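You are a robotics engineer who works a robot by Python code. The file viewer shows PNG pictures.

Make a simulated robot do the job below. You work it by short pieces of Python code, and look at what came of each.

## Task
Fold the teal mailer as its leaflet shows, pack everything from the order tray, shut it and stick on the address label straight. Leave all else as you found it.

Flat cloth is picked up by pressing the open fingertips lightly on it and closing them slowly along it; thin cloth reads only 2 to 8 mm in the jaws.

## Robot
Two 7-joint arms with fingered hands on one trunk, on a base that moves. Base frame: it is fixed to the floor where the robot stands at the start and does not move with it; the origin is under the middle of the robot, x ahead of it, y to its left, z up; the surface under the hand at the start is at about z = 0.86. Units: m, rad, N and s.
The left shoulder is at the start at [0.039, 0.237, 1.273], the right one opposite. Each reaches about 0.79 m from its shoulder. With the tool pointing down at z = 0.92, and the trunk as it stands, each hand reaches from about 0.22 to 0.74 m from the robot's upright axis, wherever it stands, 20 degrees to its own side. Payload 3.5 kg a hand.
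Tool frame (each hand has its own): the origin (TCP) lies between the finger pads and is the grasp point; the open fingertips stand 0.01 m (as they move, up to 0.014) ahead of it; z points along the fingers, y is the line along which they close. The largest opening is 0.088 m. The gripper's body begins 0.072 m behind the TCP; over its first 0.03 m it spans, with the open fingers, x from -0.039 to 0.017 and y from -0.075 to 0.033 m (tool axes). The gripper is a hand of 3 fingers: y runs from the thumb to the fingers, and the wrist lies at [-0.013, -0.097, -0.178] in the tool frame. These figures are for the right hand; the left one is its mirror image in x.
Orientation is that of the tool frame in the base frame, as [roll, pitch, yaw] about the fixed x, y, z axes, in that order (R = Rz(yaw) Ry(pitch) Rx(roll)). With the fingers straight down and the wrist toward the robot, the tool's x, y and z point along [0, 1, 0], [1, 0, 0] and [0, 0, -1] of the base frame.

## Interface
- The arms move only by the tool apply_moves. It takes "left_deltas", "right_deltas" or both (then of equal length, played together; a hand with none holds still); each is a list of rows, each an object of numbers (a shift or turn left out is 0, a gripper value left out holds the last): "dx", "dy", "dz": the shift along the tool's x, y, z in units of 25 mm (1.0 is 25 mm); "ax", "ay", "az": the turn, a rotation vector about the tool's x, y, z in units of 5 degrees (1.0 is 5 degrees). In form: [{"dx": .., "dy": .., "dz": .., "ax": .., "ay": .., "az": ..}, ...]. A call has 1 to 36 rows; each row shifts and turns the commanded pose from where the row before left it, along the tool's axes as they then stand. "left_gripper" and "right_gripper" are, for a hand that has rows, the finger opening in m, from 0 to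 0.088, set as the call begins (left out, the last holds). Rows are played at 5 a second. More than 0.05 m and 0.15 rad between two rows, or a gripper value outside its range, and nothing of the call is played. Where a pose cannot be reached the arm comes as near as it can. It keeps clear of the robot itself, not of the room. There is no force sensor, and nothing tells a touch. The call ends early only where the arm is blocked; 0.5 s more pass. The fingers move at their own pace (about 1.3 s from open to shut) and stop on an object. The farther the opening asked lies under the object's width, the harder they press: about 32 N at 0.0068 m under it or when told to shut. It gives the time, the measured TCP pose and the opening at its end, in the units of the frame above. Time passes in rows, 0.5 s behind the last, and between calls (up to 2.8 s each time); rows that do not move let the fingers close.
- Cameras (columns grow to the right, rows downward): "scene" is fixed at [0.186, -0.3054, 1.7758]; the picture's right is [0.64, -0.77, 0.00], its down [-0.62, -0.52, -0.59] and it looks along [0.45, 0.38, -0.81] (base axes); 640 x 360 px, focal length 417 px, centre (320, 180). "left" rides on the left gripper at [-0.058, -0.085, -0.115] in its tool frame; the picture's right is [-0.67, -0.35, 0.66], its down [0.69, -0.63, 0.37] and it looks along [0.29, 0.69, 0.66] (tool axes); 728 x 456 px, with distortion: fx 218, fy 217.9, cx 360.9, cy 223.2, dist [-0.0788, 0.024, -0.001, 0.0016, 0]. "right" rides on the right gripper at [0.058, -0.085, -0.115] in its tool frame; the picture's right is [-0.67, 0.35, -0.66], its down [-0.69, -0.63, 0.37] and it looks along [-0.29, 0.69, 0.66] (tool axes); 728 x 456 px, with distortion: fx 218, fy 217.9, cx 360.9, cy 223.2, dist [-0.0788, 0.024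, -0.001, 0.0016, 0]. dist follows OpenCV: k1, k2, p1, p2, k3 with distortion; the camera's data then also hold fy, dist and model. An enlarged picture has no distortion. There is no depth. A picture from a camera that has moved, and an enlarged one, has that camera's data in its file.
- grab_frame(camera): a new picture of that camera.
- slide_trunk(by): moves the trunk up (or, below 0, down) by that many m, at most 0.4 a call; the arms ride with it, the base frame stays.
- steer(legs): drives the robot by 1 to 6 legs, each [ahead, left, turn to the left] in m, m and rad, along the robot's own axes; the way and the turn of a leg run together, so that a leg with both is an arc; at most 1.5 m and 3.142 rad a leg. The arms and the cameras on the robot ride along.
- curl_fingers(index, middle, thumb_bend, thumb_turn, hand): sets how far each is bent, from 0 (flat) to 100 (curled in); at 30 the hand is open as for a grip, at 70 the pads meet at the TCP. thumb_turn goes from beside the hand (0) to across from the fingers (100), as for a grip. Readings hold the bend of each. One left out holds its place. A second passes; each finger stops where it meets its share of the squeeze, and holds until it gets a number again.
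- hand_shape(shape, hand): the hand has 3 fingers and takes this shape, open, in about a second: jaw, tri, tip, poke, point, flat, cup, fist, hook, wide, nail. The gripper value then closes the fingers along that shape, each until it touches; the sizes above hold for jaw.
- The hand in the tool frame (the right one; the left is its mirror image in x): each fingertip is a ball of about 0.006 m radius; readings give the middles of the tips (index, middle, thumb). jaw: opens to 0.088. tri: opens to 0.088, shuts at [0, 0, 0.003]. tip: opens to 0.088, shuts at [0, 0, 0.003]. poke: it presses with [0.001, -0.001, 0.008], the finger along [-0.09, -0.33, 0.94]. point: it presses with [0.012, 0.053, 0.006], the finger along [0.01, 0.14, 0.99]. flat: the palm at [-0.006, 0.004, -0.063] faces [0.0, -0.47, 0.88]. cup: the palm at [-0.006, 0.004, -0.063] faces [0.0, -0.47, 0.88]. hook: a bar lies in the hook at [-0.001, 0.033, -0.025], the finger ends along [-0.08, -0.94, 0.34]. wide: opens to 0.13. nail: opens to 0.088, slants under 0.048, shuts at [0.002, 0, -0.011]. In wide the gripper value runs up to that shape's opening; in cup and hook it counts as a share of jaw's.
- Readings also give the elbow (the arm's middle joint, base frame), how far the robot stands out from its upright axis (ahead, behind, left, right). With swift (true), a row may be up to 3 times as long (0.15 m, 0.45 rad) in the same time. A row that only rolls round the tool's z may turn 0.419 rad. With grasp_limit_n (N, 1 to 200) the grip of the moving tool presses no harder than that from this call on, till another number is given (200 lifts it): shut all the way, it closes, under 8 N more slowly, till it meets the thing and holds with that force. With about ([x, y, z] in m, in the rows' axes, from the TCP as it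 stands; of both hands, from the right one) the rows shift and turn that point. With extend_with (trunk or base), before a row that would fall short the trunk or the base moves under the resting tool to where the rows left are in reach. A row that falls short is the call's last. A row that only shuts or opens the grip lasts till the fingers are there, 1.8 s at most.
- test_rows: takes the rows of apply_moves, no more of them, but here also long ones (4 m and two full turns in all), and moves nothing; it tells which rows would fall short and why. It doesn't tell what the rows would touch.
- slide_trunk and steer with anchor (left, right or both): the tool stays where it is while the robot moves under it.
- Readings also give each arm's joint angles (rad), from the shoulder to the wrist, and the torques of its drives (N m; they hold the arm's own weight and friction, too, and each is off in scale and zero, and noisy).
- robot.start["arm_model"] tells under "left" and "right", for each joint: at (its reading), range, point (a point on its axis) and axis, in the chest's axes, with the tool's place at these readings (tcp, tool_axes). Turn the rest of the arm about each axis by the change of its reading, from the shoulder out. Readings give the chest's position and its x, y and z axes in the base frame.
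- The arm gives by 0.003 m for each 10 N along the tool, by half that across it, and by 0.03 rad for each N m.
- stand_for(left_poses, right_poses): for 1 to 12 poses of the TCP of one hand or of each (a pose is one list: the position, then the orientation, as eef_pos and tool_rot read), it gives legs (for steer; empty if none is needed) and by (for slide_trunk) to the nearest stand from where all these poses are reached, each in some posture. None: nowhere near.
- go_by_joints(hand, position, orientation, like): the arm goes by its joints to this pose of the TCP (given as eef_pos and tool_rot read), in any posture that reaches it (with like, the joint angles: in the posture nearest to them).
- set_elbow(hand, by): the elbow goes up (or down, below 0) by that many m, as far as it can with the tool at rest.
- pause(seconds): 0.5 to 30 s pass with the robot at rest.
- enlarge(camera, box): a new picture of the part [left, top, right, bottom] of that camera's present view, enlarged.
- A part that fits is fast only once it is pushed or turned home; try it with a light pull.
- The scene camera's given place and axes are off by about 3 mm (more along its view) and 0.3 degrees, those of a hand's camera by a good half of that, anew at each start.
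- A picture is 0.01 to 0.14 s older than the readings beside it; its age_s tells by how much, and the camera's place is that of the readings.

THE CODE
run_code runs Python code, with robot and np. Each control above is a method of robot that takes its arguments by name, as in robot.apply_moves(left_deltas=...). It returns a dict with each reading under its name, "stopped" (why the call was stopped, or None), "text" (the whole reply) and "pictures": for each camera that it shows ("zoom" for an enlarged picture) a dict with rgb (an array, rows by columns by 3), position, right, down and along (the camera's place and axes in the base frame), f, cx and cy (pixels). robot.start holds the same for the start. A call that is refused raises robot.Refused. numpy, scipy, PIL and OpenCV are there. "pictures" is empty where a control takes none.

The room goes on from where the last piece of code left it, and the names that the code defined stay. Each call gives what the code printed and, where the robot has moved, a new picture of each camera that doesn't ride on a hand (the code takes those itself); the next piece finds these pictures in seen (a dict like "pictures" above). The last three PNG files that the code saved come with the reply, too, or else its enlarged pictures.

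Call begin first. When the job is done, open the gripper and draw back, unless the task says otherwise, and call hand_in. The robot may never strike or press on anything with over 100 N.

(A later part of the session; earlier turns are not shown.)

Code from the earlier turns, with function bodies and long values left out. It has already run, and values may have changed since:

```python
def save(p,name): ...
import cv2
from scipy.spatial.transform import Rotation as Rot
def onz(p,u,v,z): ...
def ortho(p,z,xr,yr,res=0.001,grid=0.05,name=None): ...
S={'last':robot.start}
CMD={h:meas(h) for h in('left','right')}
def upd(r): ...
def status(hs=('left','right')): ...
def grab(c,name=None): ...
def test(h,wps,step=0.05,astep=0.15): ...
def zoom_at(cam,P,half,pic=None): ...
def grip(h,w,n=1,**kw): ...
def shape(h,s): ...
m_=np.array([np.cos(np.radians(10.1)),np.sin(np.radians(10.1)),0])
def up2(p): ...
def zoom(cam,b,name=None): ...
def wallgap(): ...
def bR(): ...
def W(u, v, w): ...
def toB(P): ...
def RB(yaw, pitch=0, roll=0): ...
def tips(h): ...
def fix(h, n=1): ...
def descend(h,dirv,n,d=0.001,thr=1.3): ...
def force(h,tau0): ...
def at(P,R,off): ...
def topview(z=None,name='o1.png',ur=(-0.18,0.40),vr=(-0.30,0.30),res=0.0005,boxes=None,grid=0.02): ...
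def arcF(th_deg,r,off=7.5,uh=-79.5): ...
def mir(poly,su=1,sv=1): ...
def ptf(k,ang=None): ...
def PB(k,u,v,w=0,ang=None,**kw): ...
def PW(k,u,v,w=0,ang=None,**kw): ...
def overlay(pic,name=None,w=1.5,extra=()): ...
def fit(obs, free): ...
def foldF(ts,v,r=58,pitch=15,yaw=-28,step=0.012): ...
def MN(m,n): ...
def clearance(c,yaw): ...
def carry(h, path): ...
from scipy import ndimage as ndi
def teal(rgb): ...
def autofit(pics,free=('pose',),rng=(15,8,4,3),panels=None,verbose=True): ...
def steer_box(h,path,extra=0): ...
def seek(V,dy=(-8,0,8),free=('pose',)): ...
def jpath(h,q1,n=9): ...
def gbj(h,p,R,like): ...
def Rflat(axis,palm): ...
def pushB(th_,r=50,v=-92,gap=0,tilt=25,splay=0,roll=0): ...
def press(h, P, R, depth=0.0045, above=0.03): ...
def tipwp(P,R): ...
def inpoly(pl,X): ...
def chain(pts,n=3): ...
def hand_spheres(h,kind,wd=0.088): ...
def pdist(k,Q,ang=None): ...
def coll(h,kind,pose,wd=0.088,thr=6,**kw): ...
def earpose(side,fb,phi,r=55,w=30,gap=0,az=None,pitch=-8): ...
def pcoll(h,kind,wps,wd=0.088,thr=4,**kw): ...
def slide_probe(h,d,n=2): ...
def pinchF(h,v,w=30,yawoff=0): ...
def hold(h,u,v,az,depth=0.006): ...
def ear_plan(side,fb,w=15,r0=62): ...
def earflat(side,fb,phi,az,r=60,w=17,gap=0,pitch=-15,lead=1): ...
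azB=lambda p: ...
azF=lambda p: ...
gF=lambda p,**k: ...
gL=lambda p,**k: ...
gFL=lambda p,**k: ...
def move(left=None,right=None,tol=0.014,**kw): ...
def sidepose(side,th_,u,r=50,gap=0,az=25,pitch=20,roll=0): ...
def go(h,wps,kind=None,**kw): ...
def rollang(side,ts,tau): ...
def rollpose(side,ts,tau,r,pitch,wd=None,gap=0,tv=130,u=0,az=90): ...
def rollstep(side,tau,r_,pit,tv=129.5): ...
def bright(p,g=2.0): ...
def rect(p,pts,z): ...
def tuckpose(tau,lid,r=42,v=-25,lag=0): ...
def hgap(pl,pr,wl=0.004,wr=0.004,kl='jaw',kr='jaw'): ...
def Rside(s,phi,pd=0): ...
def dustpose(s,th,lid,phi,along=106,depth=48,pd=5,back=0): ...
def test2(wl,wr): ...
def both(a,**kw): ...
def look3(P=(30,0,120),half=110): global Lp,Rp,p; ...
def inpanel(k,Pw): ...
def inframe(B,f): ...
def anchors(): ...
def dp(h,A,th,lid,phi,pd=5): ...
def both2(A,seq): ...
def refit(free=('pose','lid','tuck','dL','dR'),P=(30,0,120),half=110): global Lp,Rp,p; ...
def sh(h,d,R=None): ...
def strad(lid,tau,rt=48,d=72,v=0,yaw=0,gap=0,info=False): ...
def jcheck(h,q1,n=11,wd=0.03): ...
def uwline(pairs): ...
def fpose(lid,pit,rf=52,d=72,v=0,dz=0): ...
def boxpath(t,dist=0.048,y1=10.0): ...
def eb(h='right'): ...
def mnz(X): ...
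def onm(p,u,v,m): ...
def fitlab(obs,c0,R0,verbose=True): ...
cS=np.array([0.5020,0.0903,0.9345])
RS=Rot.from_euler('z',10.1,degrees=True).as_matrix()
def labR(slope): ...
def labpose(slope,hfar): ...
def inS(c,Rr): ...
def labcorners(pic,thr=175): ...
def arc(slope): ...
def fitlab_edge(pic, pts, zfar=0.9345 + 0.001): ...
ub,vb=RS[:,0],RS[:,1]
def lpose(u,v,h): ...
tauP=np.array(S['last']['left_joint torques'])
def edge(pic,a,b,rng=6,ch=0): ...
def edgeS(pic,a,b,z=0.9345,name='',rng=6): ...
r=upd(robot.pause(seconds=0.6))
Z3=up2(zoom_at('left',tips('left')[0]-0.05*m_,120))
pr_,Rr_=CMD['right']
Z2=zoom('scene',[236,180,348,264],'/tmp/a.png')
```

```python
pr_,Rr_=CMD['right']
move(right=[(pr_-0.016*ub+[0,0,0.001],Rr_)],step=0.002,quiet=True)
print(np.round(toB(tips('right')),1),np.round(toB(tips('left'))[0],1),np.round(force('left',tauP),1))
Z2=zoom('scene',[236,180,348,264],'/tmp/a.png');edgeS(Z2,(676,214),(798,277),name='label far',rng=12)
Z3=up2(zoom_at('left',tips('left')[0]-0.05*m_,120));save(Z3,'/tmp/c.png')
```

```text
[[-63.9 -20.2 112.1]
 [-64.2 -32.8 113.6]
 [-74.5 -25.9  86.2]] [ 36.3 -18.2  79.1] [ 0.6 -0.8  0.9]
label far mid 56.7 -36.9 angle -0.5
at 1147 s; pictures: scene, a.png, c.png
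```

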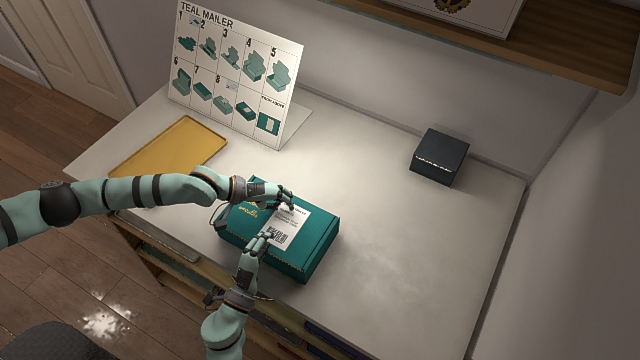

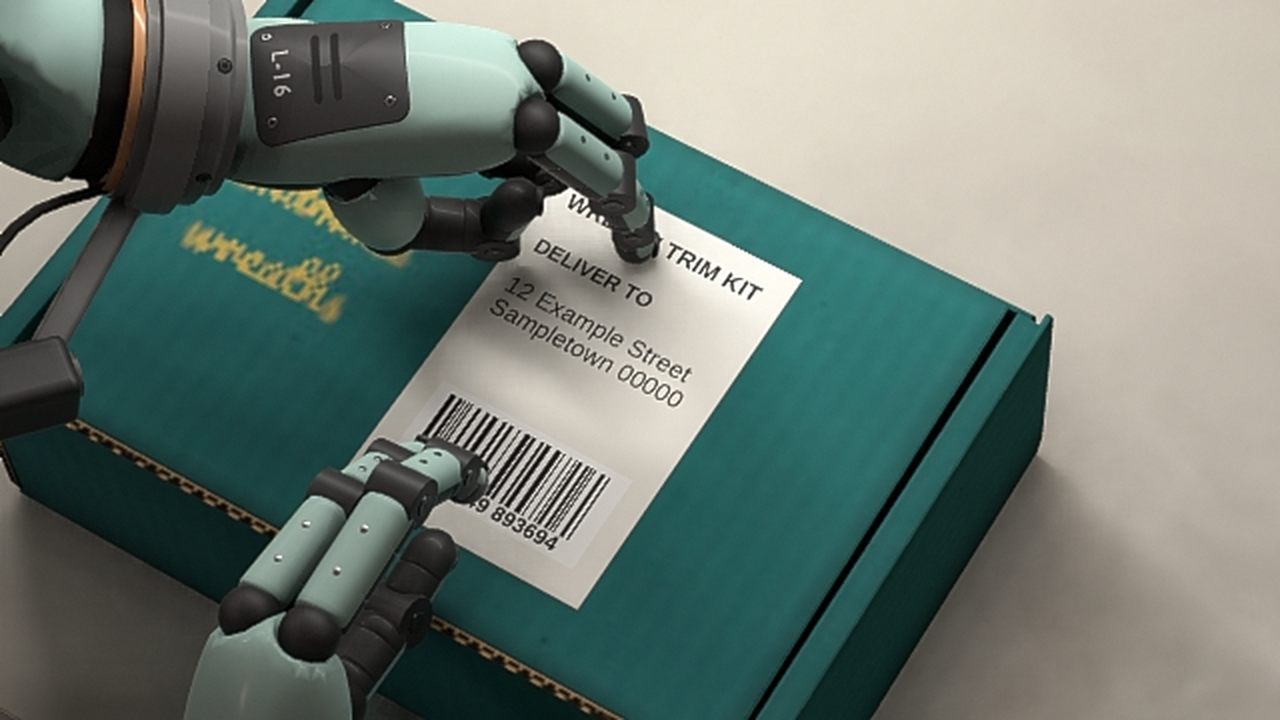

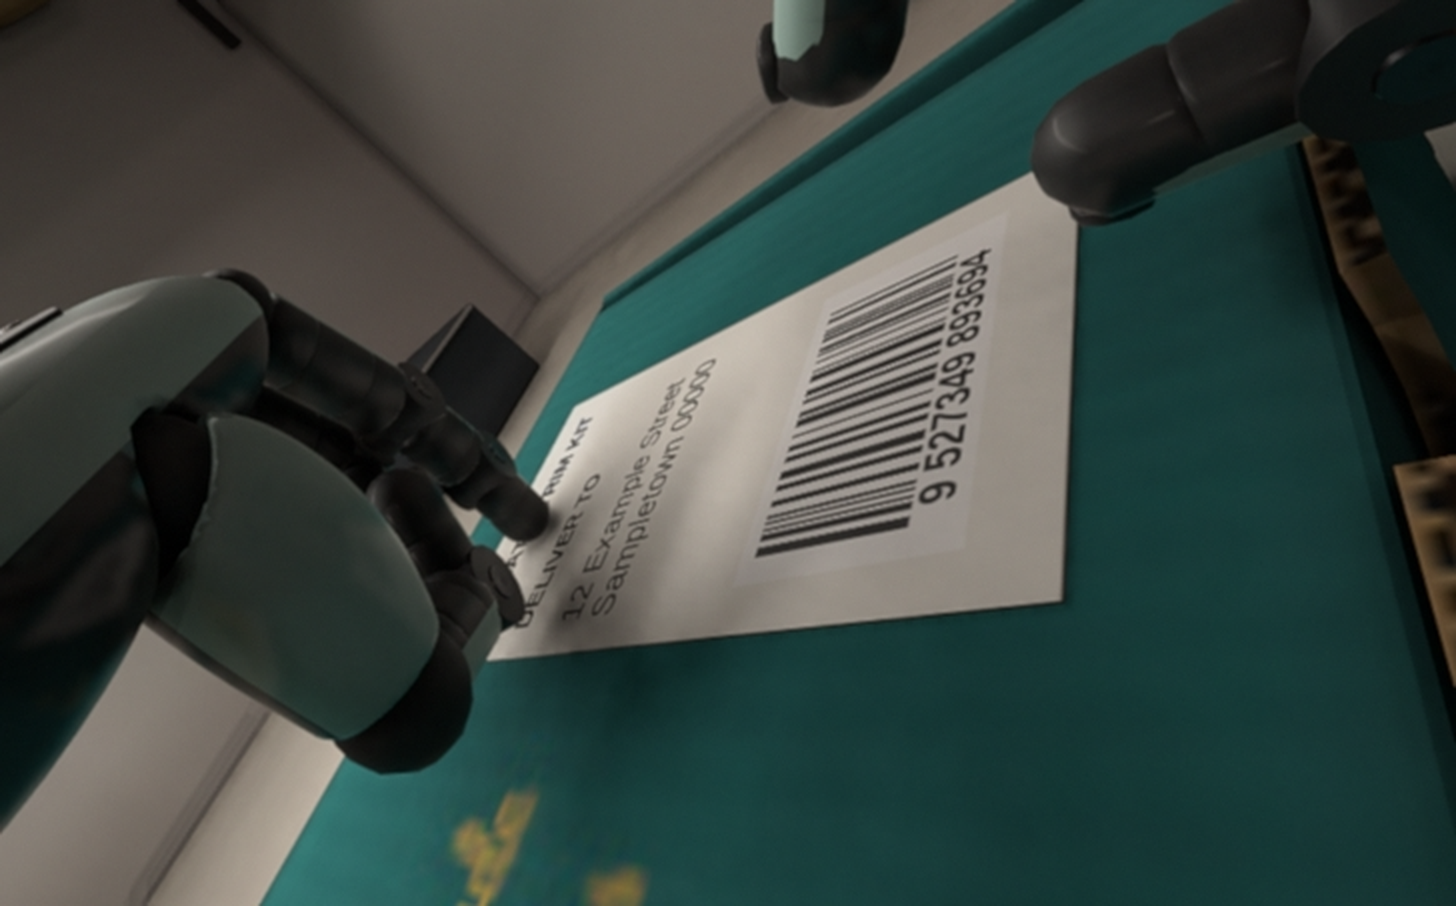

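```python
pr_,Rr_=CMD['right']
move(right=[(pr_-0.012*ub+[0,0,0.015],Rr_)],step=0.005,quiet=True)
move(left=[lpose(42,-17,0)],step=0.002,quiet=True);print(np.round(toB(tips('left'))[0],1),np.round(force('left',tauP),1))
move(left=[lpose(42,-17,-1.5)],step=0.002,quiet=True);print(np.round(toB(tips('left'))[0],1),np.round(force('left',tauP),1))
move(left=[lpose(42,-17,25)],step=0.006,quiet=True)
wps=[(pr_-0.02*ub-0.06*vb+[0,0,0.04],Rr_),(pr_-0.02*ub-0.19*vb+[0,0,0.10],Rr_)]
print(test('right',wps))
for w in wps:
    move(right=[w],step=0.02,quiet=True);eb()
Z2=zoom('scene',[236,180,348,264],'/tmp/a.png')
```

```text
[ 37.2 -19.2  79. ] [-1.3  1.9 11.3]
[ 37.  -19.2  78.9] [ 0.7  1.3 13.8]
every row is in reach
right fingertips at the last pose, as now bent (base frame): [[0.461, -0.127, 1.075], [0.464, -0.14, 1.076], [0.453, -0.136, 1.048]]
elbow m,n,z -0.017 -0.262 0.93 wallgap 0.166 q [ 0.05  0.65 -0.36  2.14 -1.08 -0.62  1.78] chest [-0.0984, 0.1349, 1.1785]
elbow m,n,z -0.05 -0.329 0.994 wallgap 0.099 q [-0.09  0.92  0.02  2.13 -1.   -0.39  1.98] chest [-0.098, 0.1338, 1.1797]
at 1155 s; pictures: scene, a.png
```

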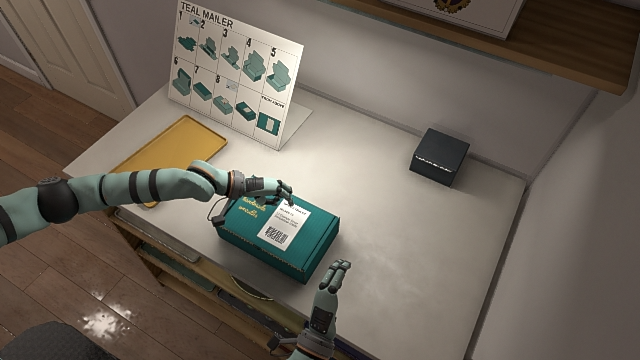

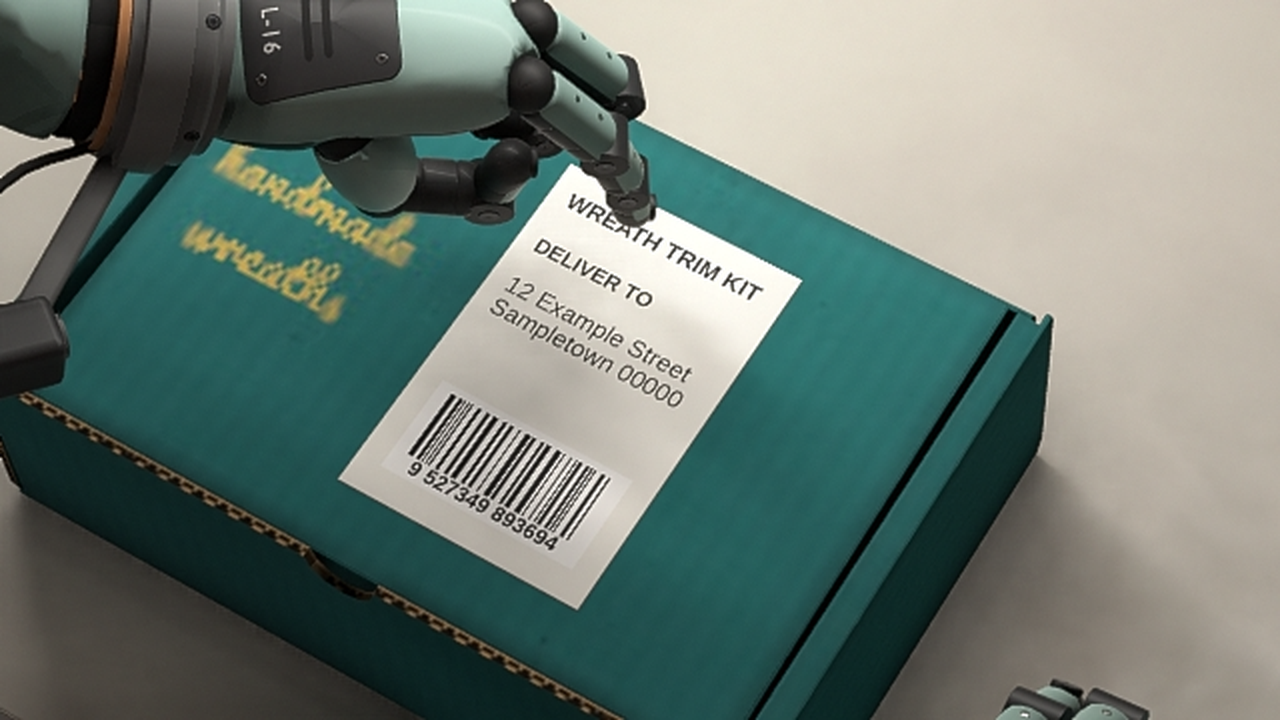

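```python
RL_=RB(-48,24)
pts=[(0,-18),(-42,-18),(-44,7),(-44,-44),(0,-44),(44,-44),(44,7),(0,7)]
print(test('left',[lpose(u,v,0) for u,v in pts]))
for u,v in pts:
    move(left=[lpose(u,v,16),lpose(u,v,7)],step=0.015,quiet=True)
    t0=np.array(S['last']['left_joint torques'])
    move(left=[lpose(u,v,0)],step=0.003,quiet=True);f=force('left',t0)
    if f[2]<7:
        move(left=[lpose(u,v,-2)],step=0.002,quiet=True);f=force('left',t0)
    upd(robot.pause(seconds=0.5))
    print(u,v,np.round(toB(tips('left'))[0],1),np.round(f,1))
    move(left=[lpose(u,v,16)],step=0.008,quiet=True)
Z2=zoom('scene',[236,180,348,264],'/tmp/a.png')
```

```text
every row is in reach
left fingertips at the last pose, as now bent (base frame): [[0.501, 0.098, 0.936], [0.485, 0.127, 0.969], [0.479, 0.115, 0.964]]
0 -18 [ -6.9 -20.8  76.1] [-2.5  3.2 10.6]
-42 -18 [-45.6 -22.4  76.4] [-0.9  2.2  8.7]
-44 7 [-47.5   1.8  75.9] [-1.5  1.4  7.7]
-44 -44 [-48.5 -47.8  75.8] [-3.6  3.9 11.8]
0 -44 [ -6.5 -48.4  77.3] [-4.   4.  11.7]
44 -44 [ 39.3 -47.6  77.8] [-4.6  4.5  7.4]
44 7 [39.2  2.1 76.8] [-4.3  4.5 11.3]
0 7 [-3.   3.  77.6] [-1.2  2.6 11.6]
at 1185 s; pictures: scene, a.png
```

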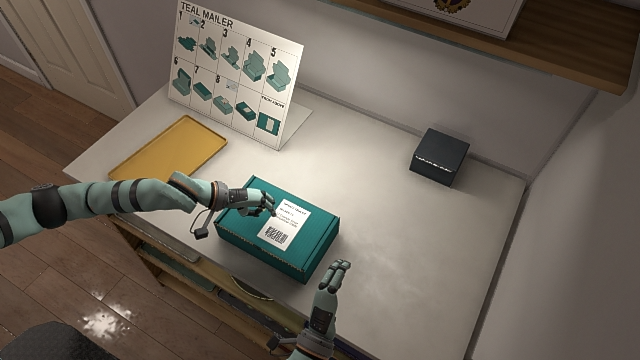

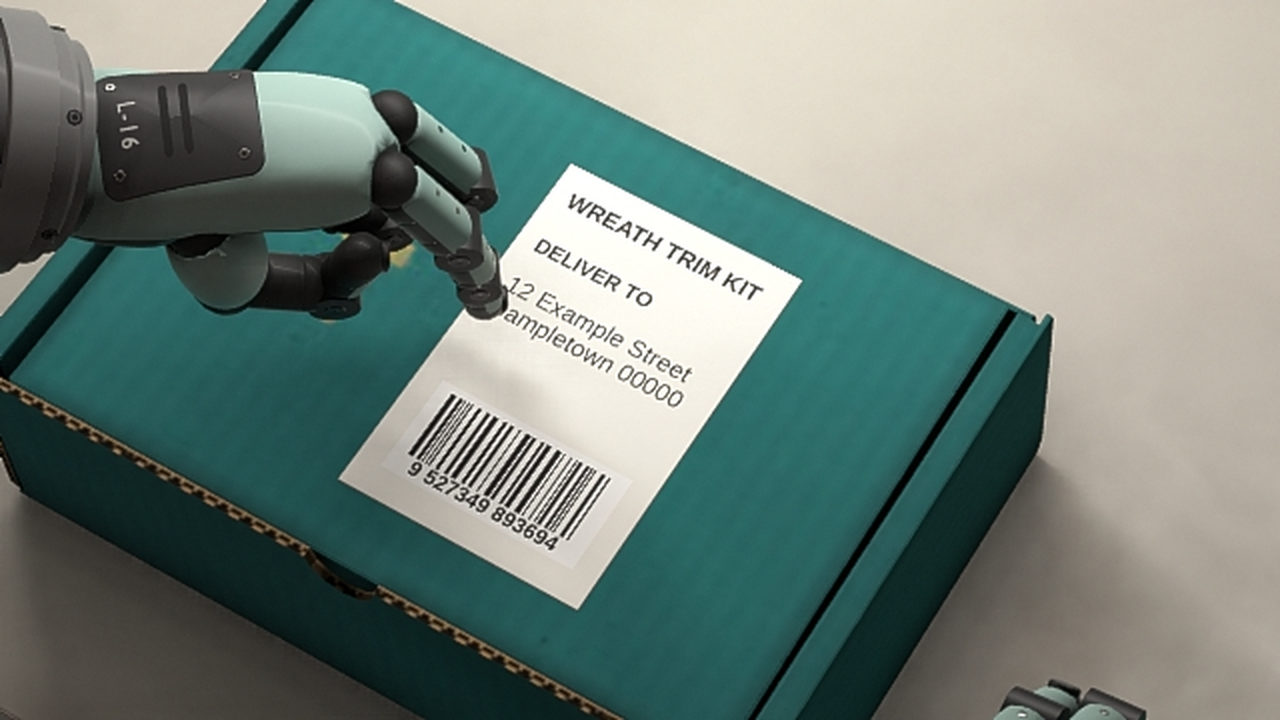

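```python
def labmeas(Z):
    edgeS(Z,(580,169),(795,277),name='label far',rng=25);edgeS(Z,(795,290),(585,600),name='label right',rng=20)
    edgeS(Z,(700,153),(1000,305),name='lid back',rng=25)
labmeas(Z2)
move(left=[lpose(-10,-18,16),lpose(-10,-18,7)],step=0.015,quiet=True)
t0=np.array(S['last']['left_joint torques'])
move(left=[lpose(-10,-18,1.5)],step=0.003,quiet=True);print(np.round(toB(tips('left'))[0],1),np.round(force('left',t0),1))
move(left=[lpose(-22,-18,1.5)],step=0.002,quiet=True);print(np.round(toB(tips('left'))[0],1),np.round(force('left',t0),1))
move(left=[lpose(-22,-18,30)],step=0.006,quiet=True)
Z2=zoom('scene',[236,180,348,264],'/tmp/a.png');labmeas(Z2)
```

```text
label far mid 56.9 -22.8 angle -0.4
label right mid -2.1 -58.4 angle 0.15
lid back mid 78.7 -69.4 angle -0.23
[-15.7 -22.9  75.9] [ 3.8 -2.2  3.5]
[-24.6 -25.1  74.3] [ 4.4 -1.3  2.6]
label far mid 56.9 -21.0 angle -0.46
label right mid -2.1 -58.4 angle 0.15
lid back mid 78.7 -61.0 angle -0.23
at 1190 s; pictures: scene, a.png
```

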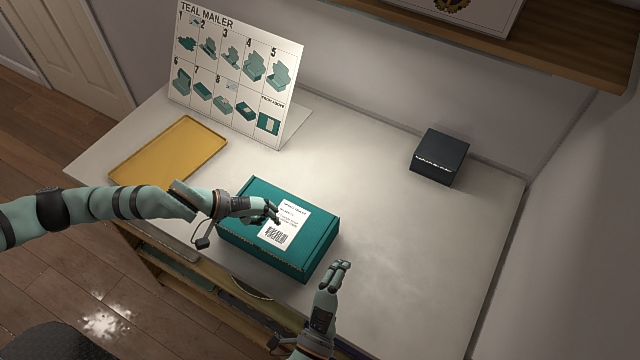

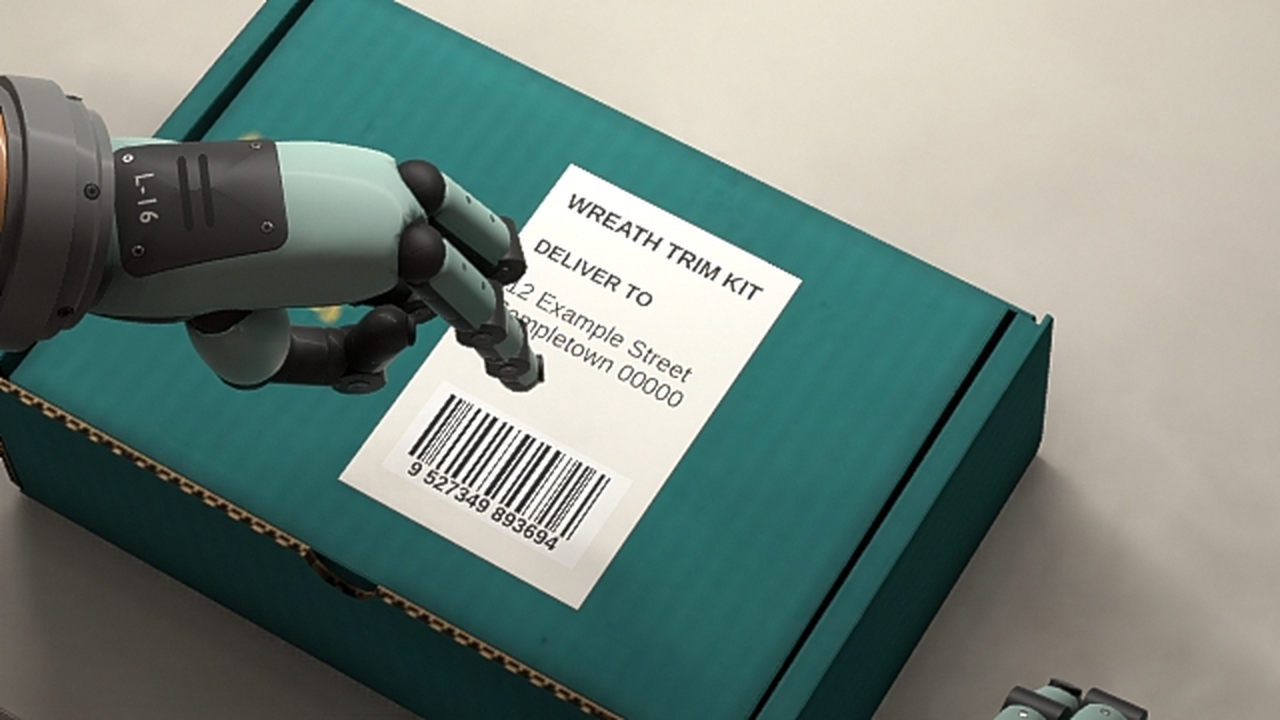

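```python
move(left=[lpose(-10,-10,70)],step=0.02,quiet=True)
upd(robot.curl_fingers(index=24,hand='left'));upd(robot.pause(seconds=1.5))
tl=np.array(S['last']['left_fingertips'][0]);print(tl,S['last']['left_bend'])
RL_=RB(-40,12)
print(test('left',[lpose(5,-18,40),lpose(5,-18,0)]), 'knuckle above tip mm',((RL_@(np.array([-0.0095,-0.0174,-0.0267])-tl))[2]*1000))
move(left=[lpose(5,-18,40),lpose(5,-18,8)],step=0.015,quiet=True);fix('left')
t0=np.array(S['last']['left_joint torques'])
for h in (3,1,-0.5,-2):
    move(left=[lpose(5,-18,h)],step=0.002,quiet=True);f=force('left',t0);print(h,np.round(toB(tips('left'))[0],1),np.round(f,1),S['last']['left_fingertips'][0])
    if f[2]>2.5: break
Za=zoom('scene',[236,180,348,264],'/tmp/b.png')
move(left=[lpose(-5,-18,h)],step=0.002,quiet=True);print(np.round(toB(tips('left'))[0],1),np.round(force('left',t0),1),S['last']['left_fingertips'][0])
Zb=up2(zoom_at('left',tips('left')[0],50));save(Zb,'/tmp/c.png')
move(left=[lpose(-5,-18,40)],step=0.006,quiet=True)
Z2=zoom('scene',[236,180,348,264],'/tmp/a.png');labmeas(Z2)
```

```text
[-0.0047  0.0422  0.0048] [35.0, 93.0, 100.0, 100.0]
every row is in reach
left fingertips at the last pose, as now bent (base frame): [[0.513, 0.073, 0.938], [0.473, 0.11, 0.972], [0.467, 0.098, 0.967]] knuckle above tip mm 18.42011265037642
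3 [  2.9 -21.7  79.6] [-0.5  1.  -0.7] [-0.0047, 0.0429, 0.0041]
1 [  3.3 -21.7  79.2] [-0.6  1.   0.6] [-0.0047, 0.0429, 0.0041]
-0.5 [  2.5 -22.2  77.9] [-0.1  0.5  0.5] [-0.0047, 0.0429, 0.0041]
-2 [  2.5 -22.5  75.2] [ 1.8 -0.   1.2] [-0.0048, 0.0436, 0.0047]
[ -3.6 -27.   78.9] [-0.9  1.   0.4] [-0.0057, 0.0513, 0.002]
label far mid 56.9 -23.5 angle -0.46
label right mid 0.7 -58.4 angle 0.15
lid back mid 78.6 -69.4 angle -0.23
at 1202 s; pictures: scene, b.png, c.png, a.png
```

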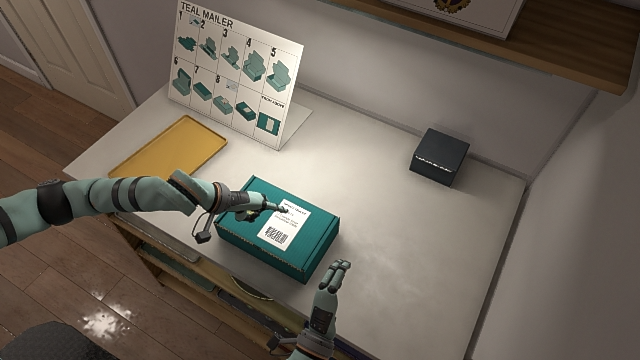

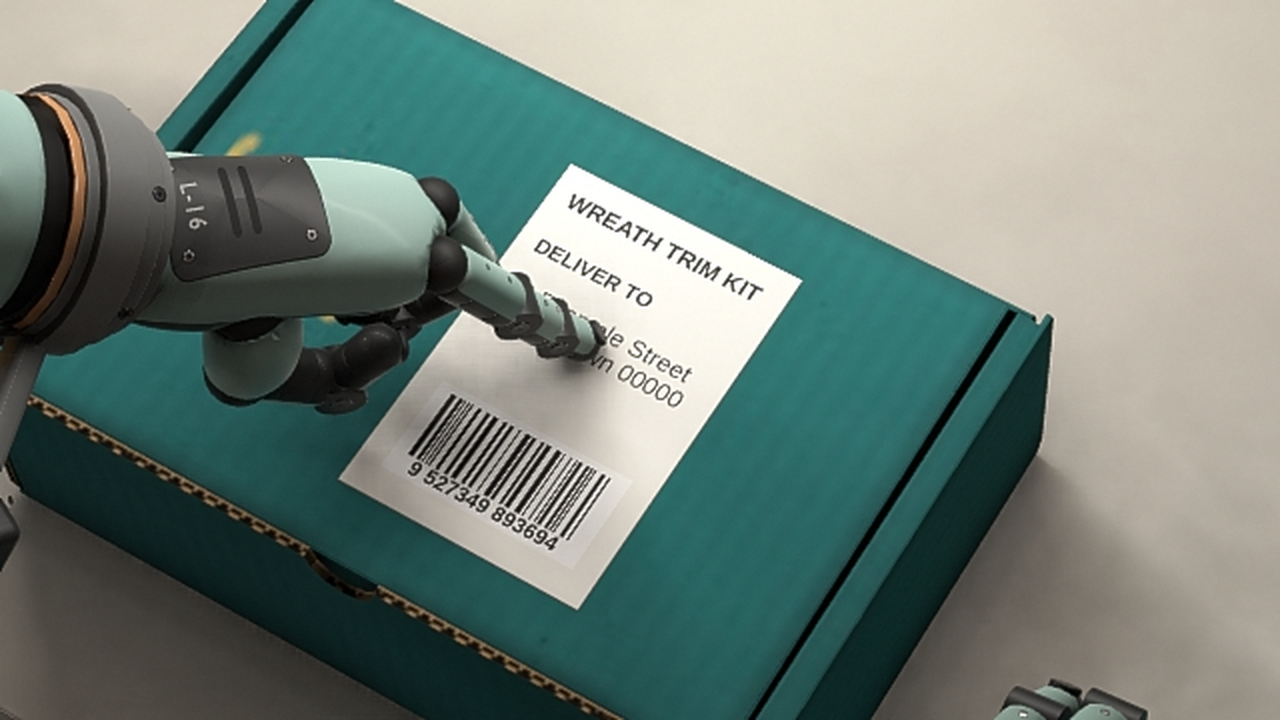

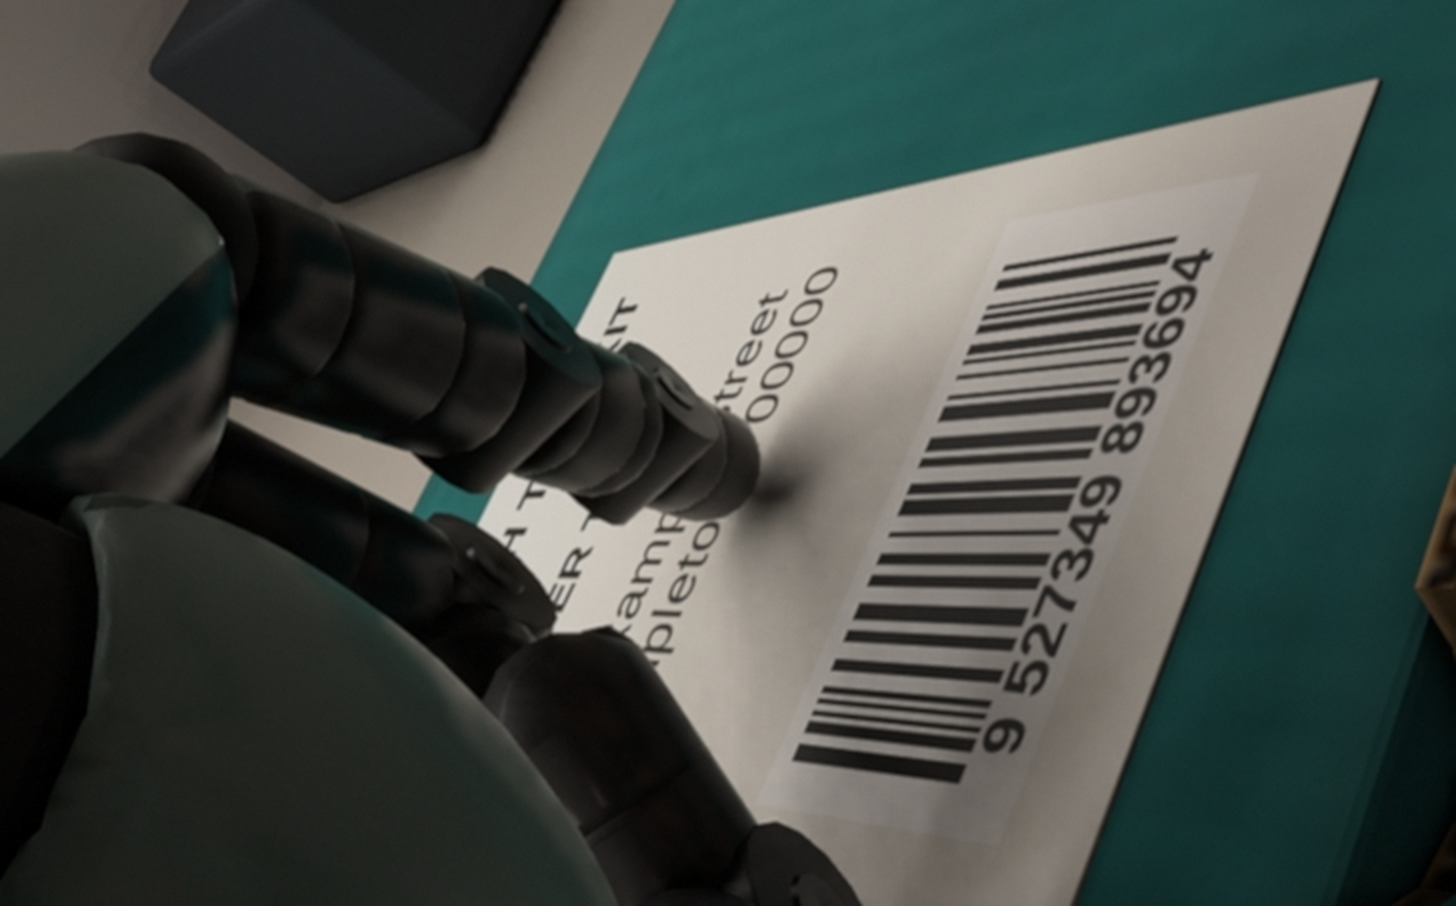

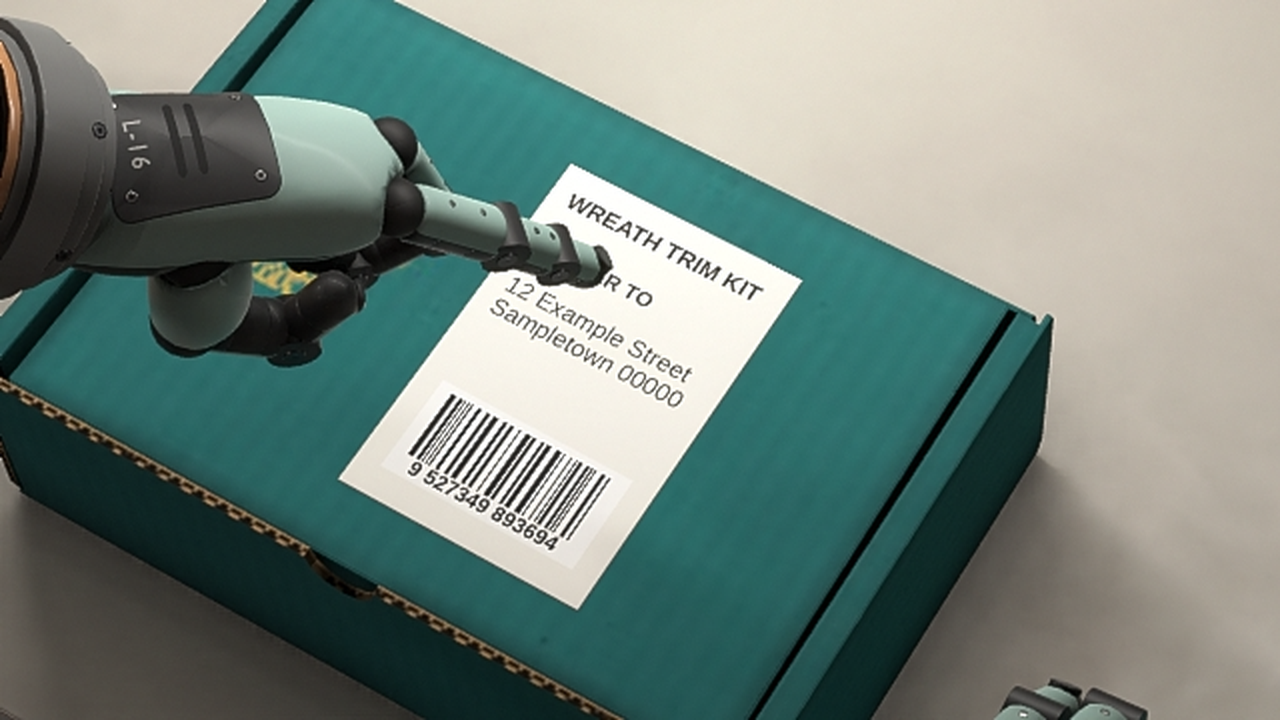

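```python
upd(robot.pause(seconds=1.5))
tl=np.array(S['last']['left_fingertips'][0]);print(tl,S['last']['left_bend'])
RL_=RB(-40,10)
print('knuckle above tip mm',((RL_@(np.array([-0.0095,-0.0174,-0.0267])-tl))[2]*1000))
move(left=[lpose(5,-18,30),lpose(5,-18,8)],step=0.015,quiet=True);fix('left')
t0=np.array(S['last']['left_joint torques'])
for h in (1,-1,-2.5,-4,-5.5):
    move(left=[lpose(5,-18,h)],step=0.002,quiet=True);f=force('left',t0);print(h,np.round(toB(tips('left'))[0],1),np.round(f,1),S['last']['left_fingertips'][0])
    if f[2]>3: break
Za=up2(zoom_at('left',tips('left')[0],50));save(Za,'/tmp/b.png')
move(left=[lpose(-5,-18,h)],step=0.002,quiet=True);print(np.round(toB(tips('left'))[0],1),np.round(force('left',t0),1),S['last']['left_fingertips'][0])
Zb=up2(zoom_at('left',tips('left')[0],50));save(Zb,'/tmp/c.png')
move(left=[lpose(-5,-18,40)],step=0.006,quiet=True)
Z2=zoom('scene',[236,180,348,264],'/tmp/a.png');labmeas(Z2)
```

```text
[-0.0062  0.0555 -0.0009] [24.0, 93.0, 100.0, 100.0]
knuckle above tip mm 12.74908787579575
1 [  4.  -20.8  79. ] [ 1.1 -0.9  0.3] [-0.0062, 0.0555, -0.0009]
-1 [  5.5 -20.1  77. ] [0.1 0.  1.9] [-0.004, 0.0575, -0.001]
-2.5 [  4.3 -21.   76.1] [ 0.7 -1.4  3.4] [-0.0062, 0.0569, -0.001]
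[ -6.4 -21.6  76.2] [-0.2 -1.2  2.4] [-0.0043, 0.0569, -0.0011]
label far mid 56.9 -22.8 angle -0.4
label right mid -5.8 -58.4 angle 0.15
lid back mid 78.7 -61.0 angle -0.24
at 1211 s; pictures: scene, b.png, c.png, a.png
```

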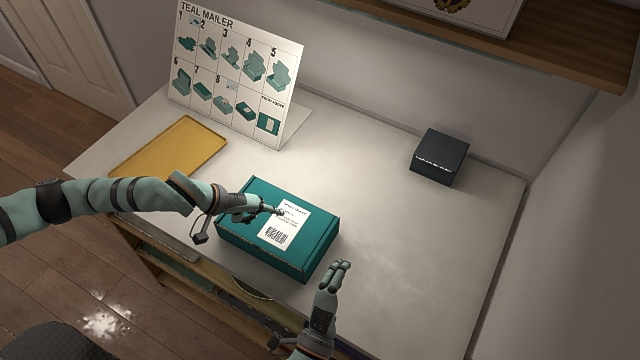

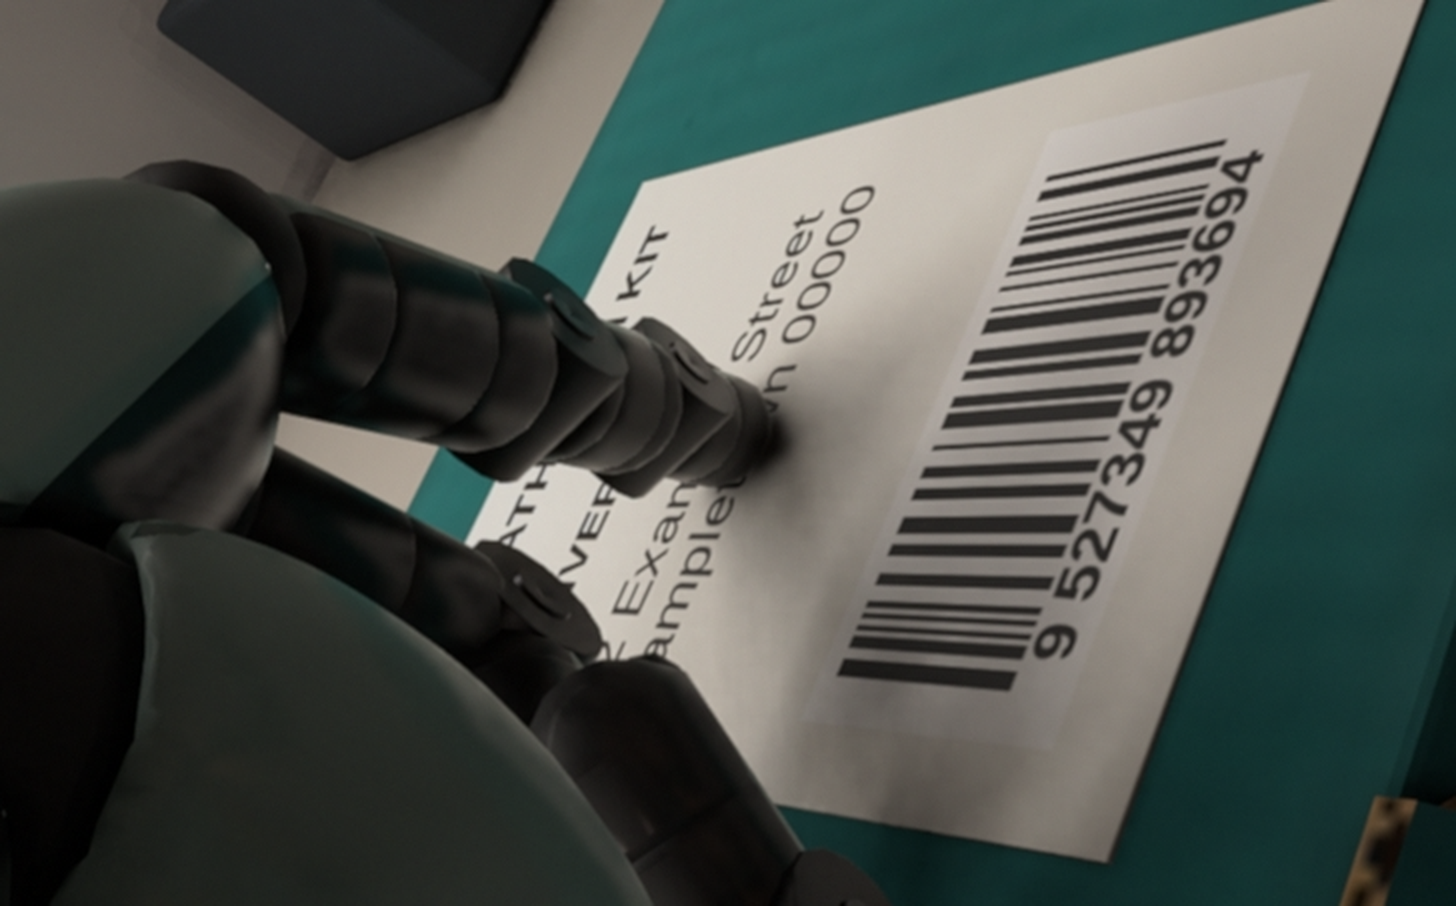

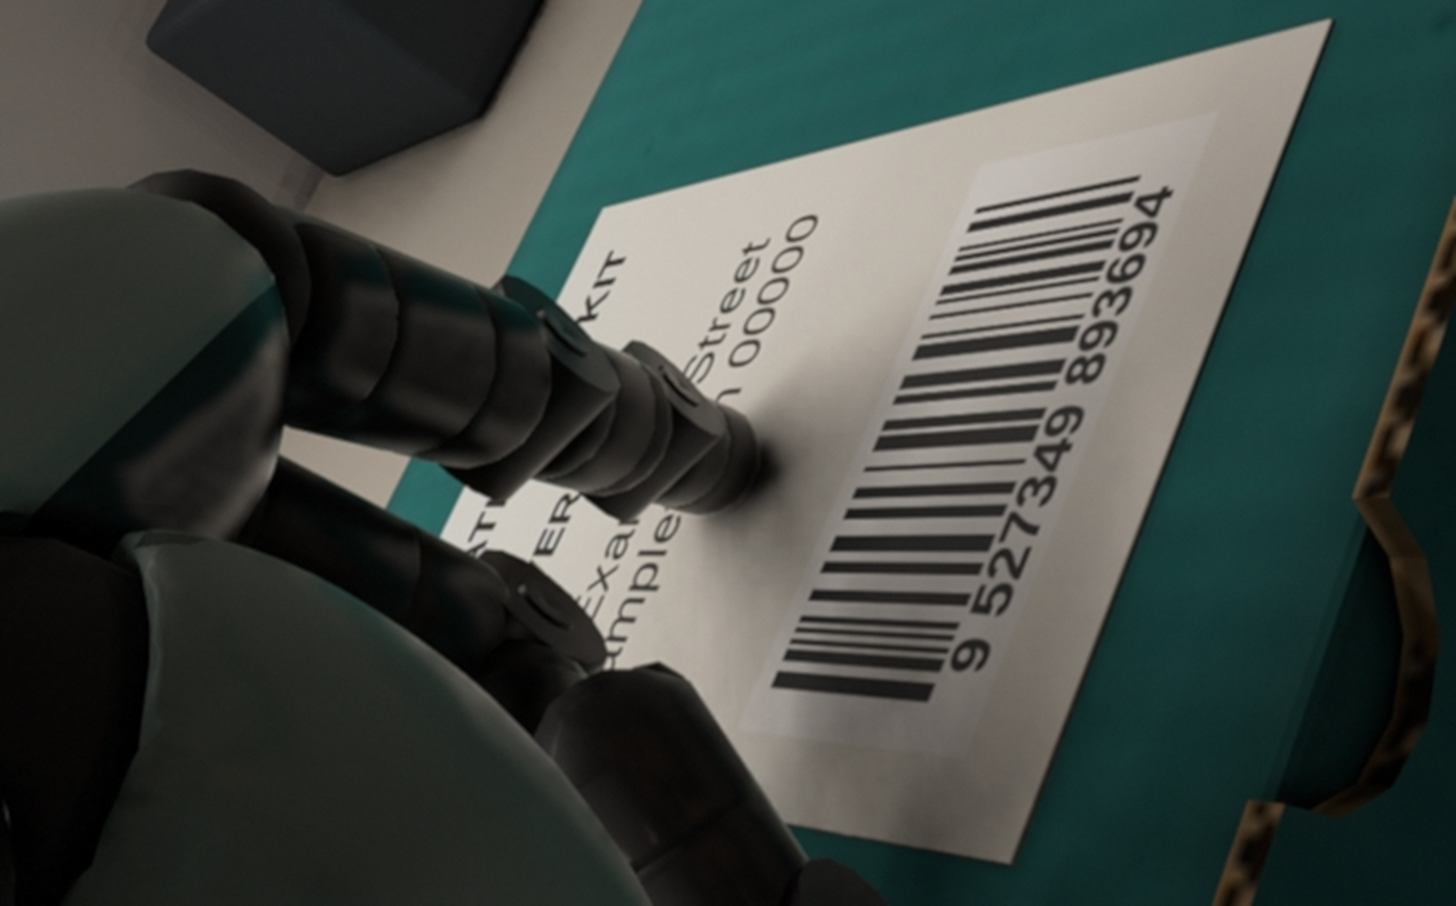

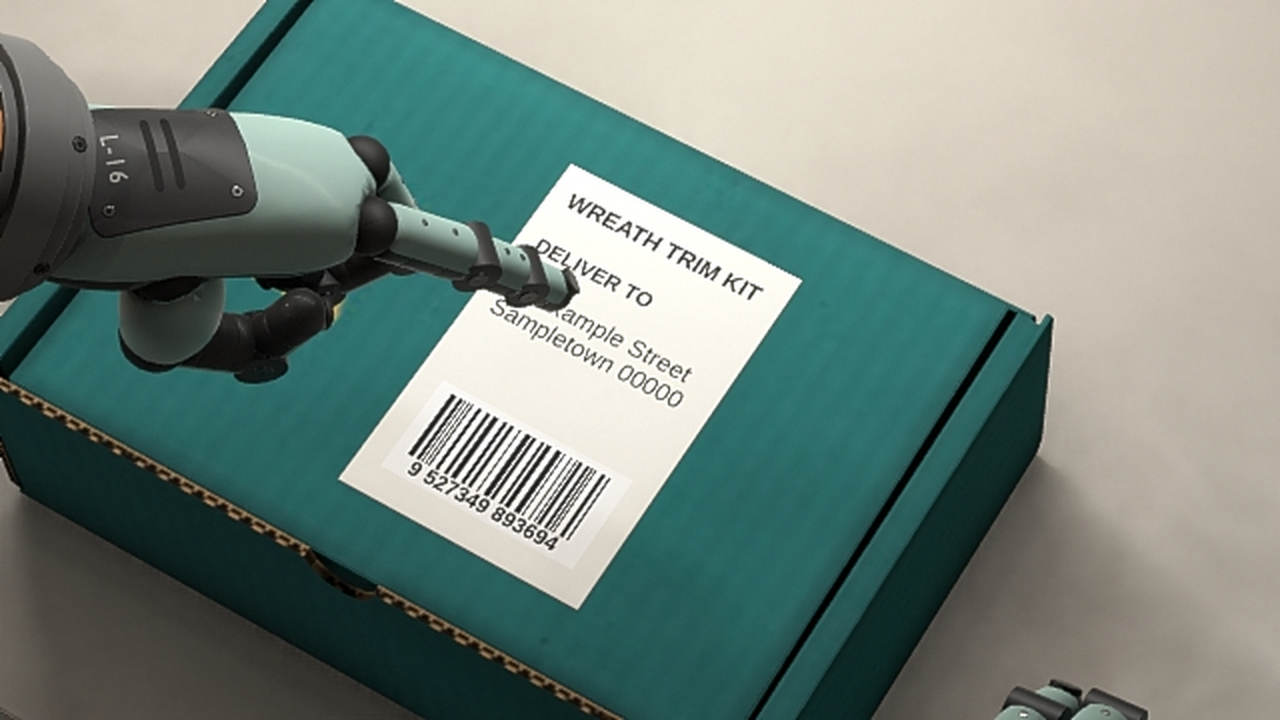

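```python
pl_,Rl_=CMD['left']
wps=[(pl_+[0,0,0.09],Rl_),(np.array([0.36,0.36,1.13]),RB(-25,20))]
print(test('left',wps))
go('left',wps,step=0.03,quiet=True)
shape('left','jaw');shape('right','jaw')
grip('left',0.088,n=1);grip('right',0.088,n=1)
upd(robot.pause(seconds=5));status();eb()
ZF=zoom('scene',[196,168,364,290],'/tmp/a.png')
ortho(ZF,0.9345,(0.39,0.63),(-0.06,0.25),res=0.00025,grid=0,name='/tmp/b.png')
pr=grab('right');zr=up2(zoom_at('right',W(0,0,50),110,pr));save(zr,'/tmp/c.png')
```

```text
every row is in reach
left fingertips at the last pose, as now bent (base frame): [[0.41, 0.341, 1.152], [0.346, 0.371, 1.167], [0.345, 0.358, 1.162]]
left pos [0.3603 0.3599 1.1316] err mm [ 0.3 -0.1  1.6] deg [0.1 0.2 0.2] w 0.0808 q [ 1.02  0.99 -0.41  2.22  1.43 -1.69  1.25] t 1222.2
right pos [ 0.4528 -0.1349  1.0547] err mm [-1.2 -1.  -3.4] deg [ 0.1 -0.  -0.1] w 0.0823 q [-0.08  0.92  0.02  2.13 -1.   -0.39  1.98] t 1222.2
elbow m,n,z -0.049 -0.33 0.993 wallgap 0.098 q [-0.08  0.92  0.02  2.13 -1.   -0.39  1.98] chest [-0.0987, 0.1353, 1.1796]
Traceback (most recent call last):
  File "code230", line 11, in <module>
    pr=grab('right');zr=up2(zoom_at('right',W(0,0,50),110,pr));save(zr,'/tmp/c.png')
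                            ~~~~~~~^^^^^^^^^^^^^^^^^^^^^^^^^^
  File "code12", line 22, in zoom_at
    return robot.enlarge(camera=cam,box=b)['pictures']['zoom']
           ~~~~~~~~~~~~~^^^^^^^^^^^^^^^^^^
Refused: -47 is not a number from 0 to 728
at 1224 s; pictures: scene, a.png, b.png
```

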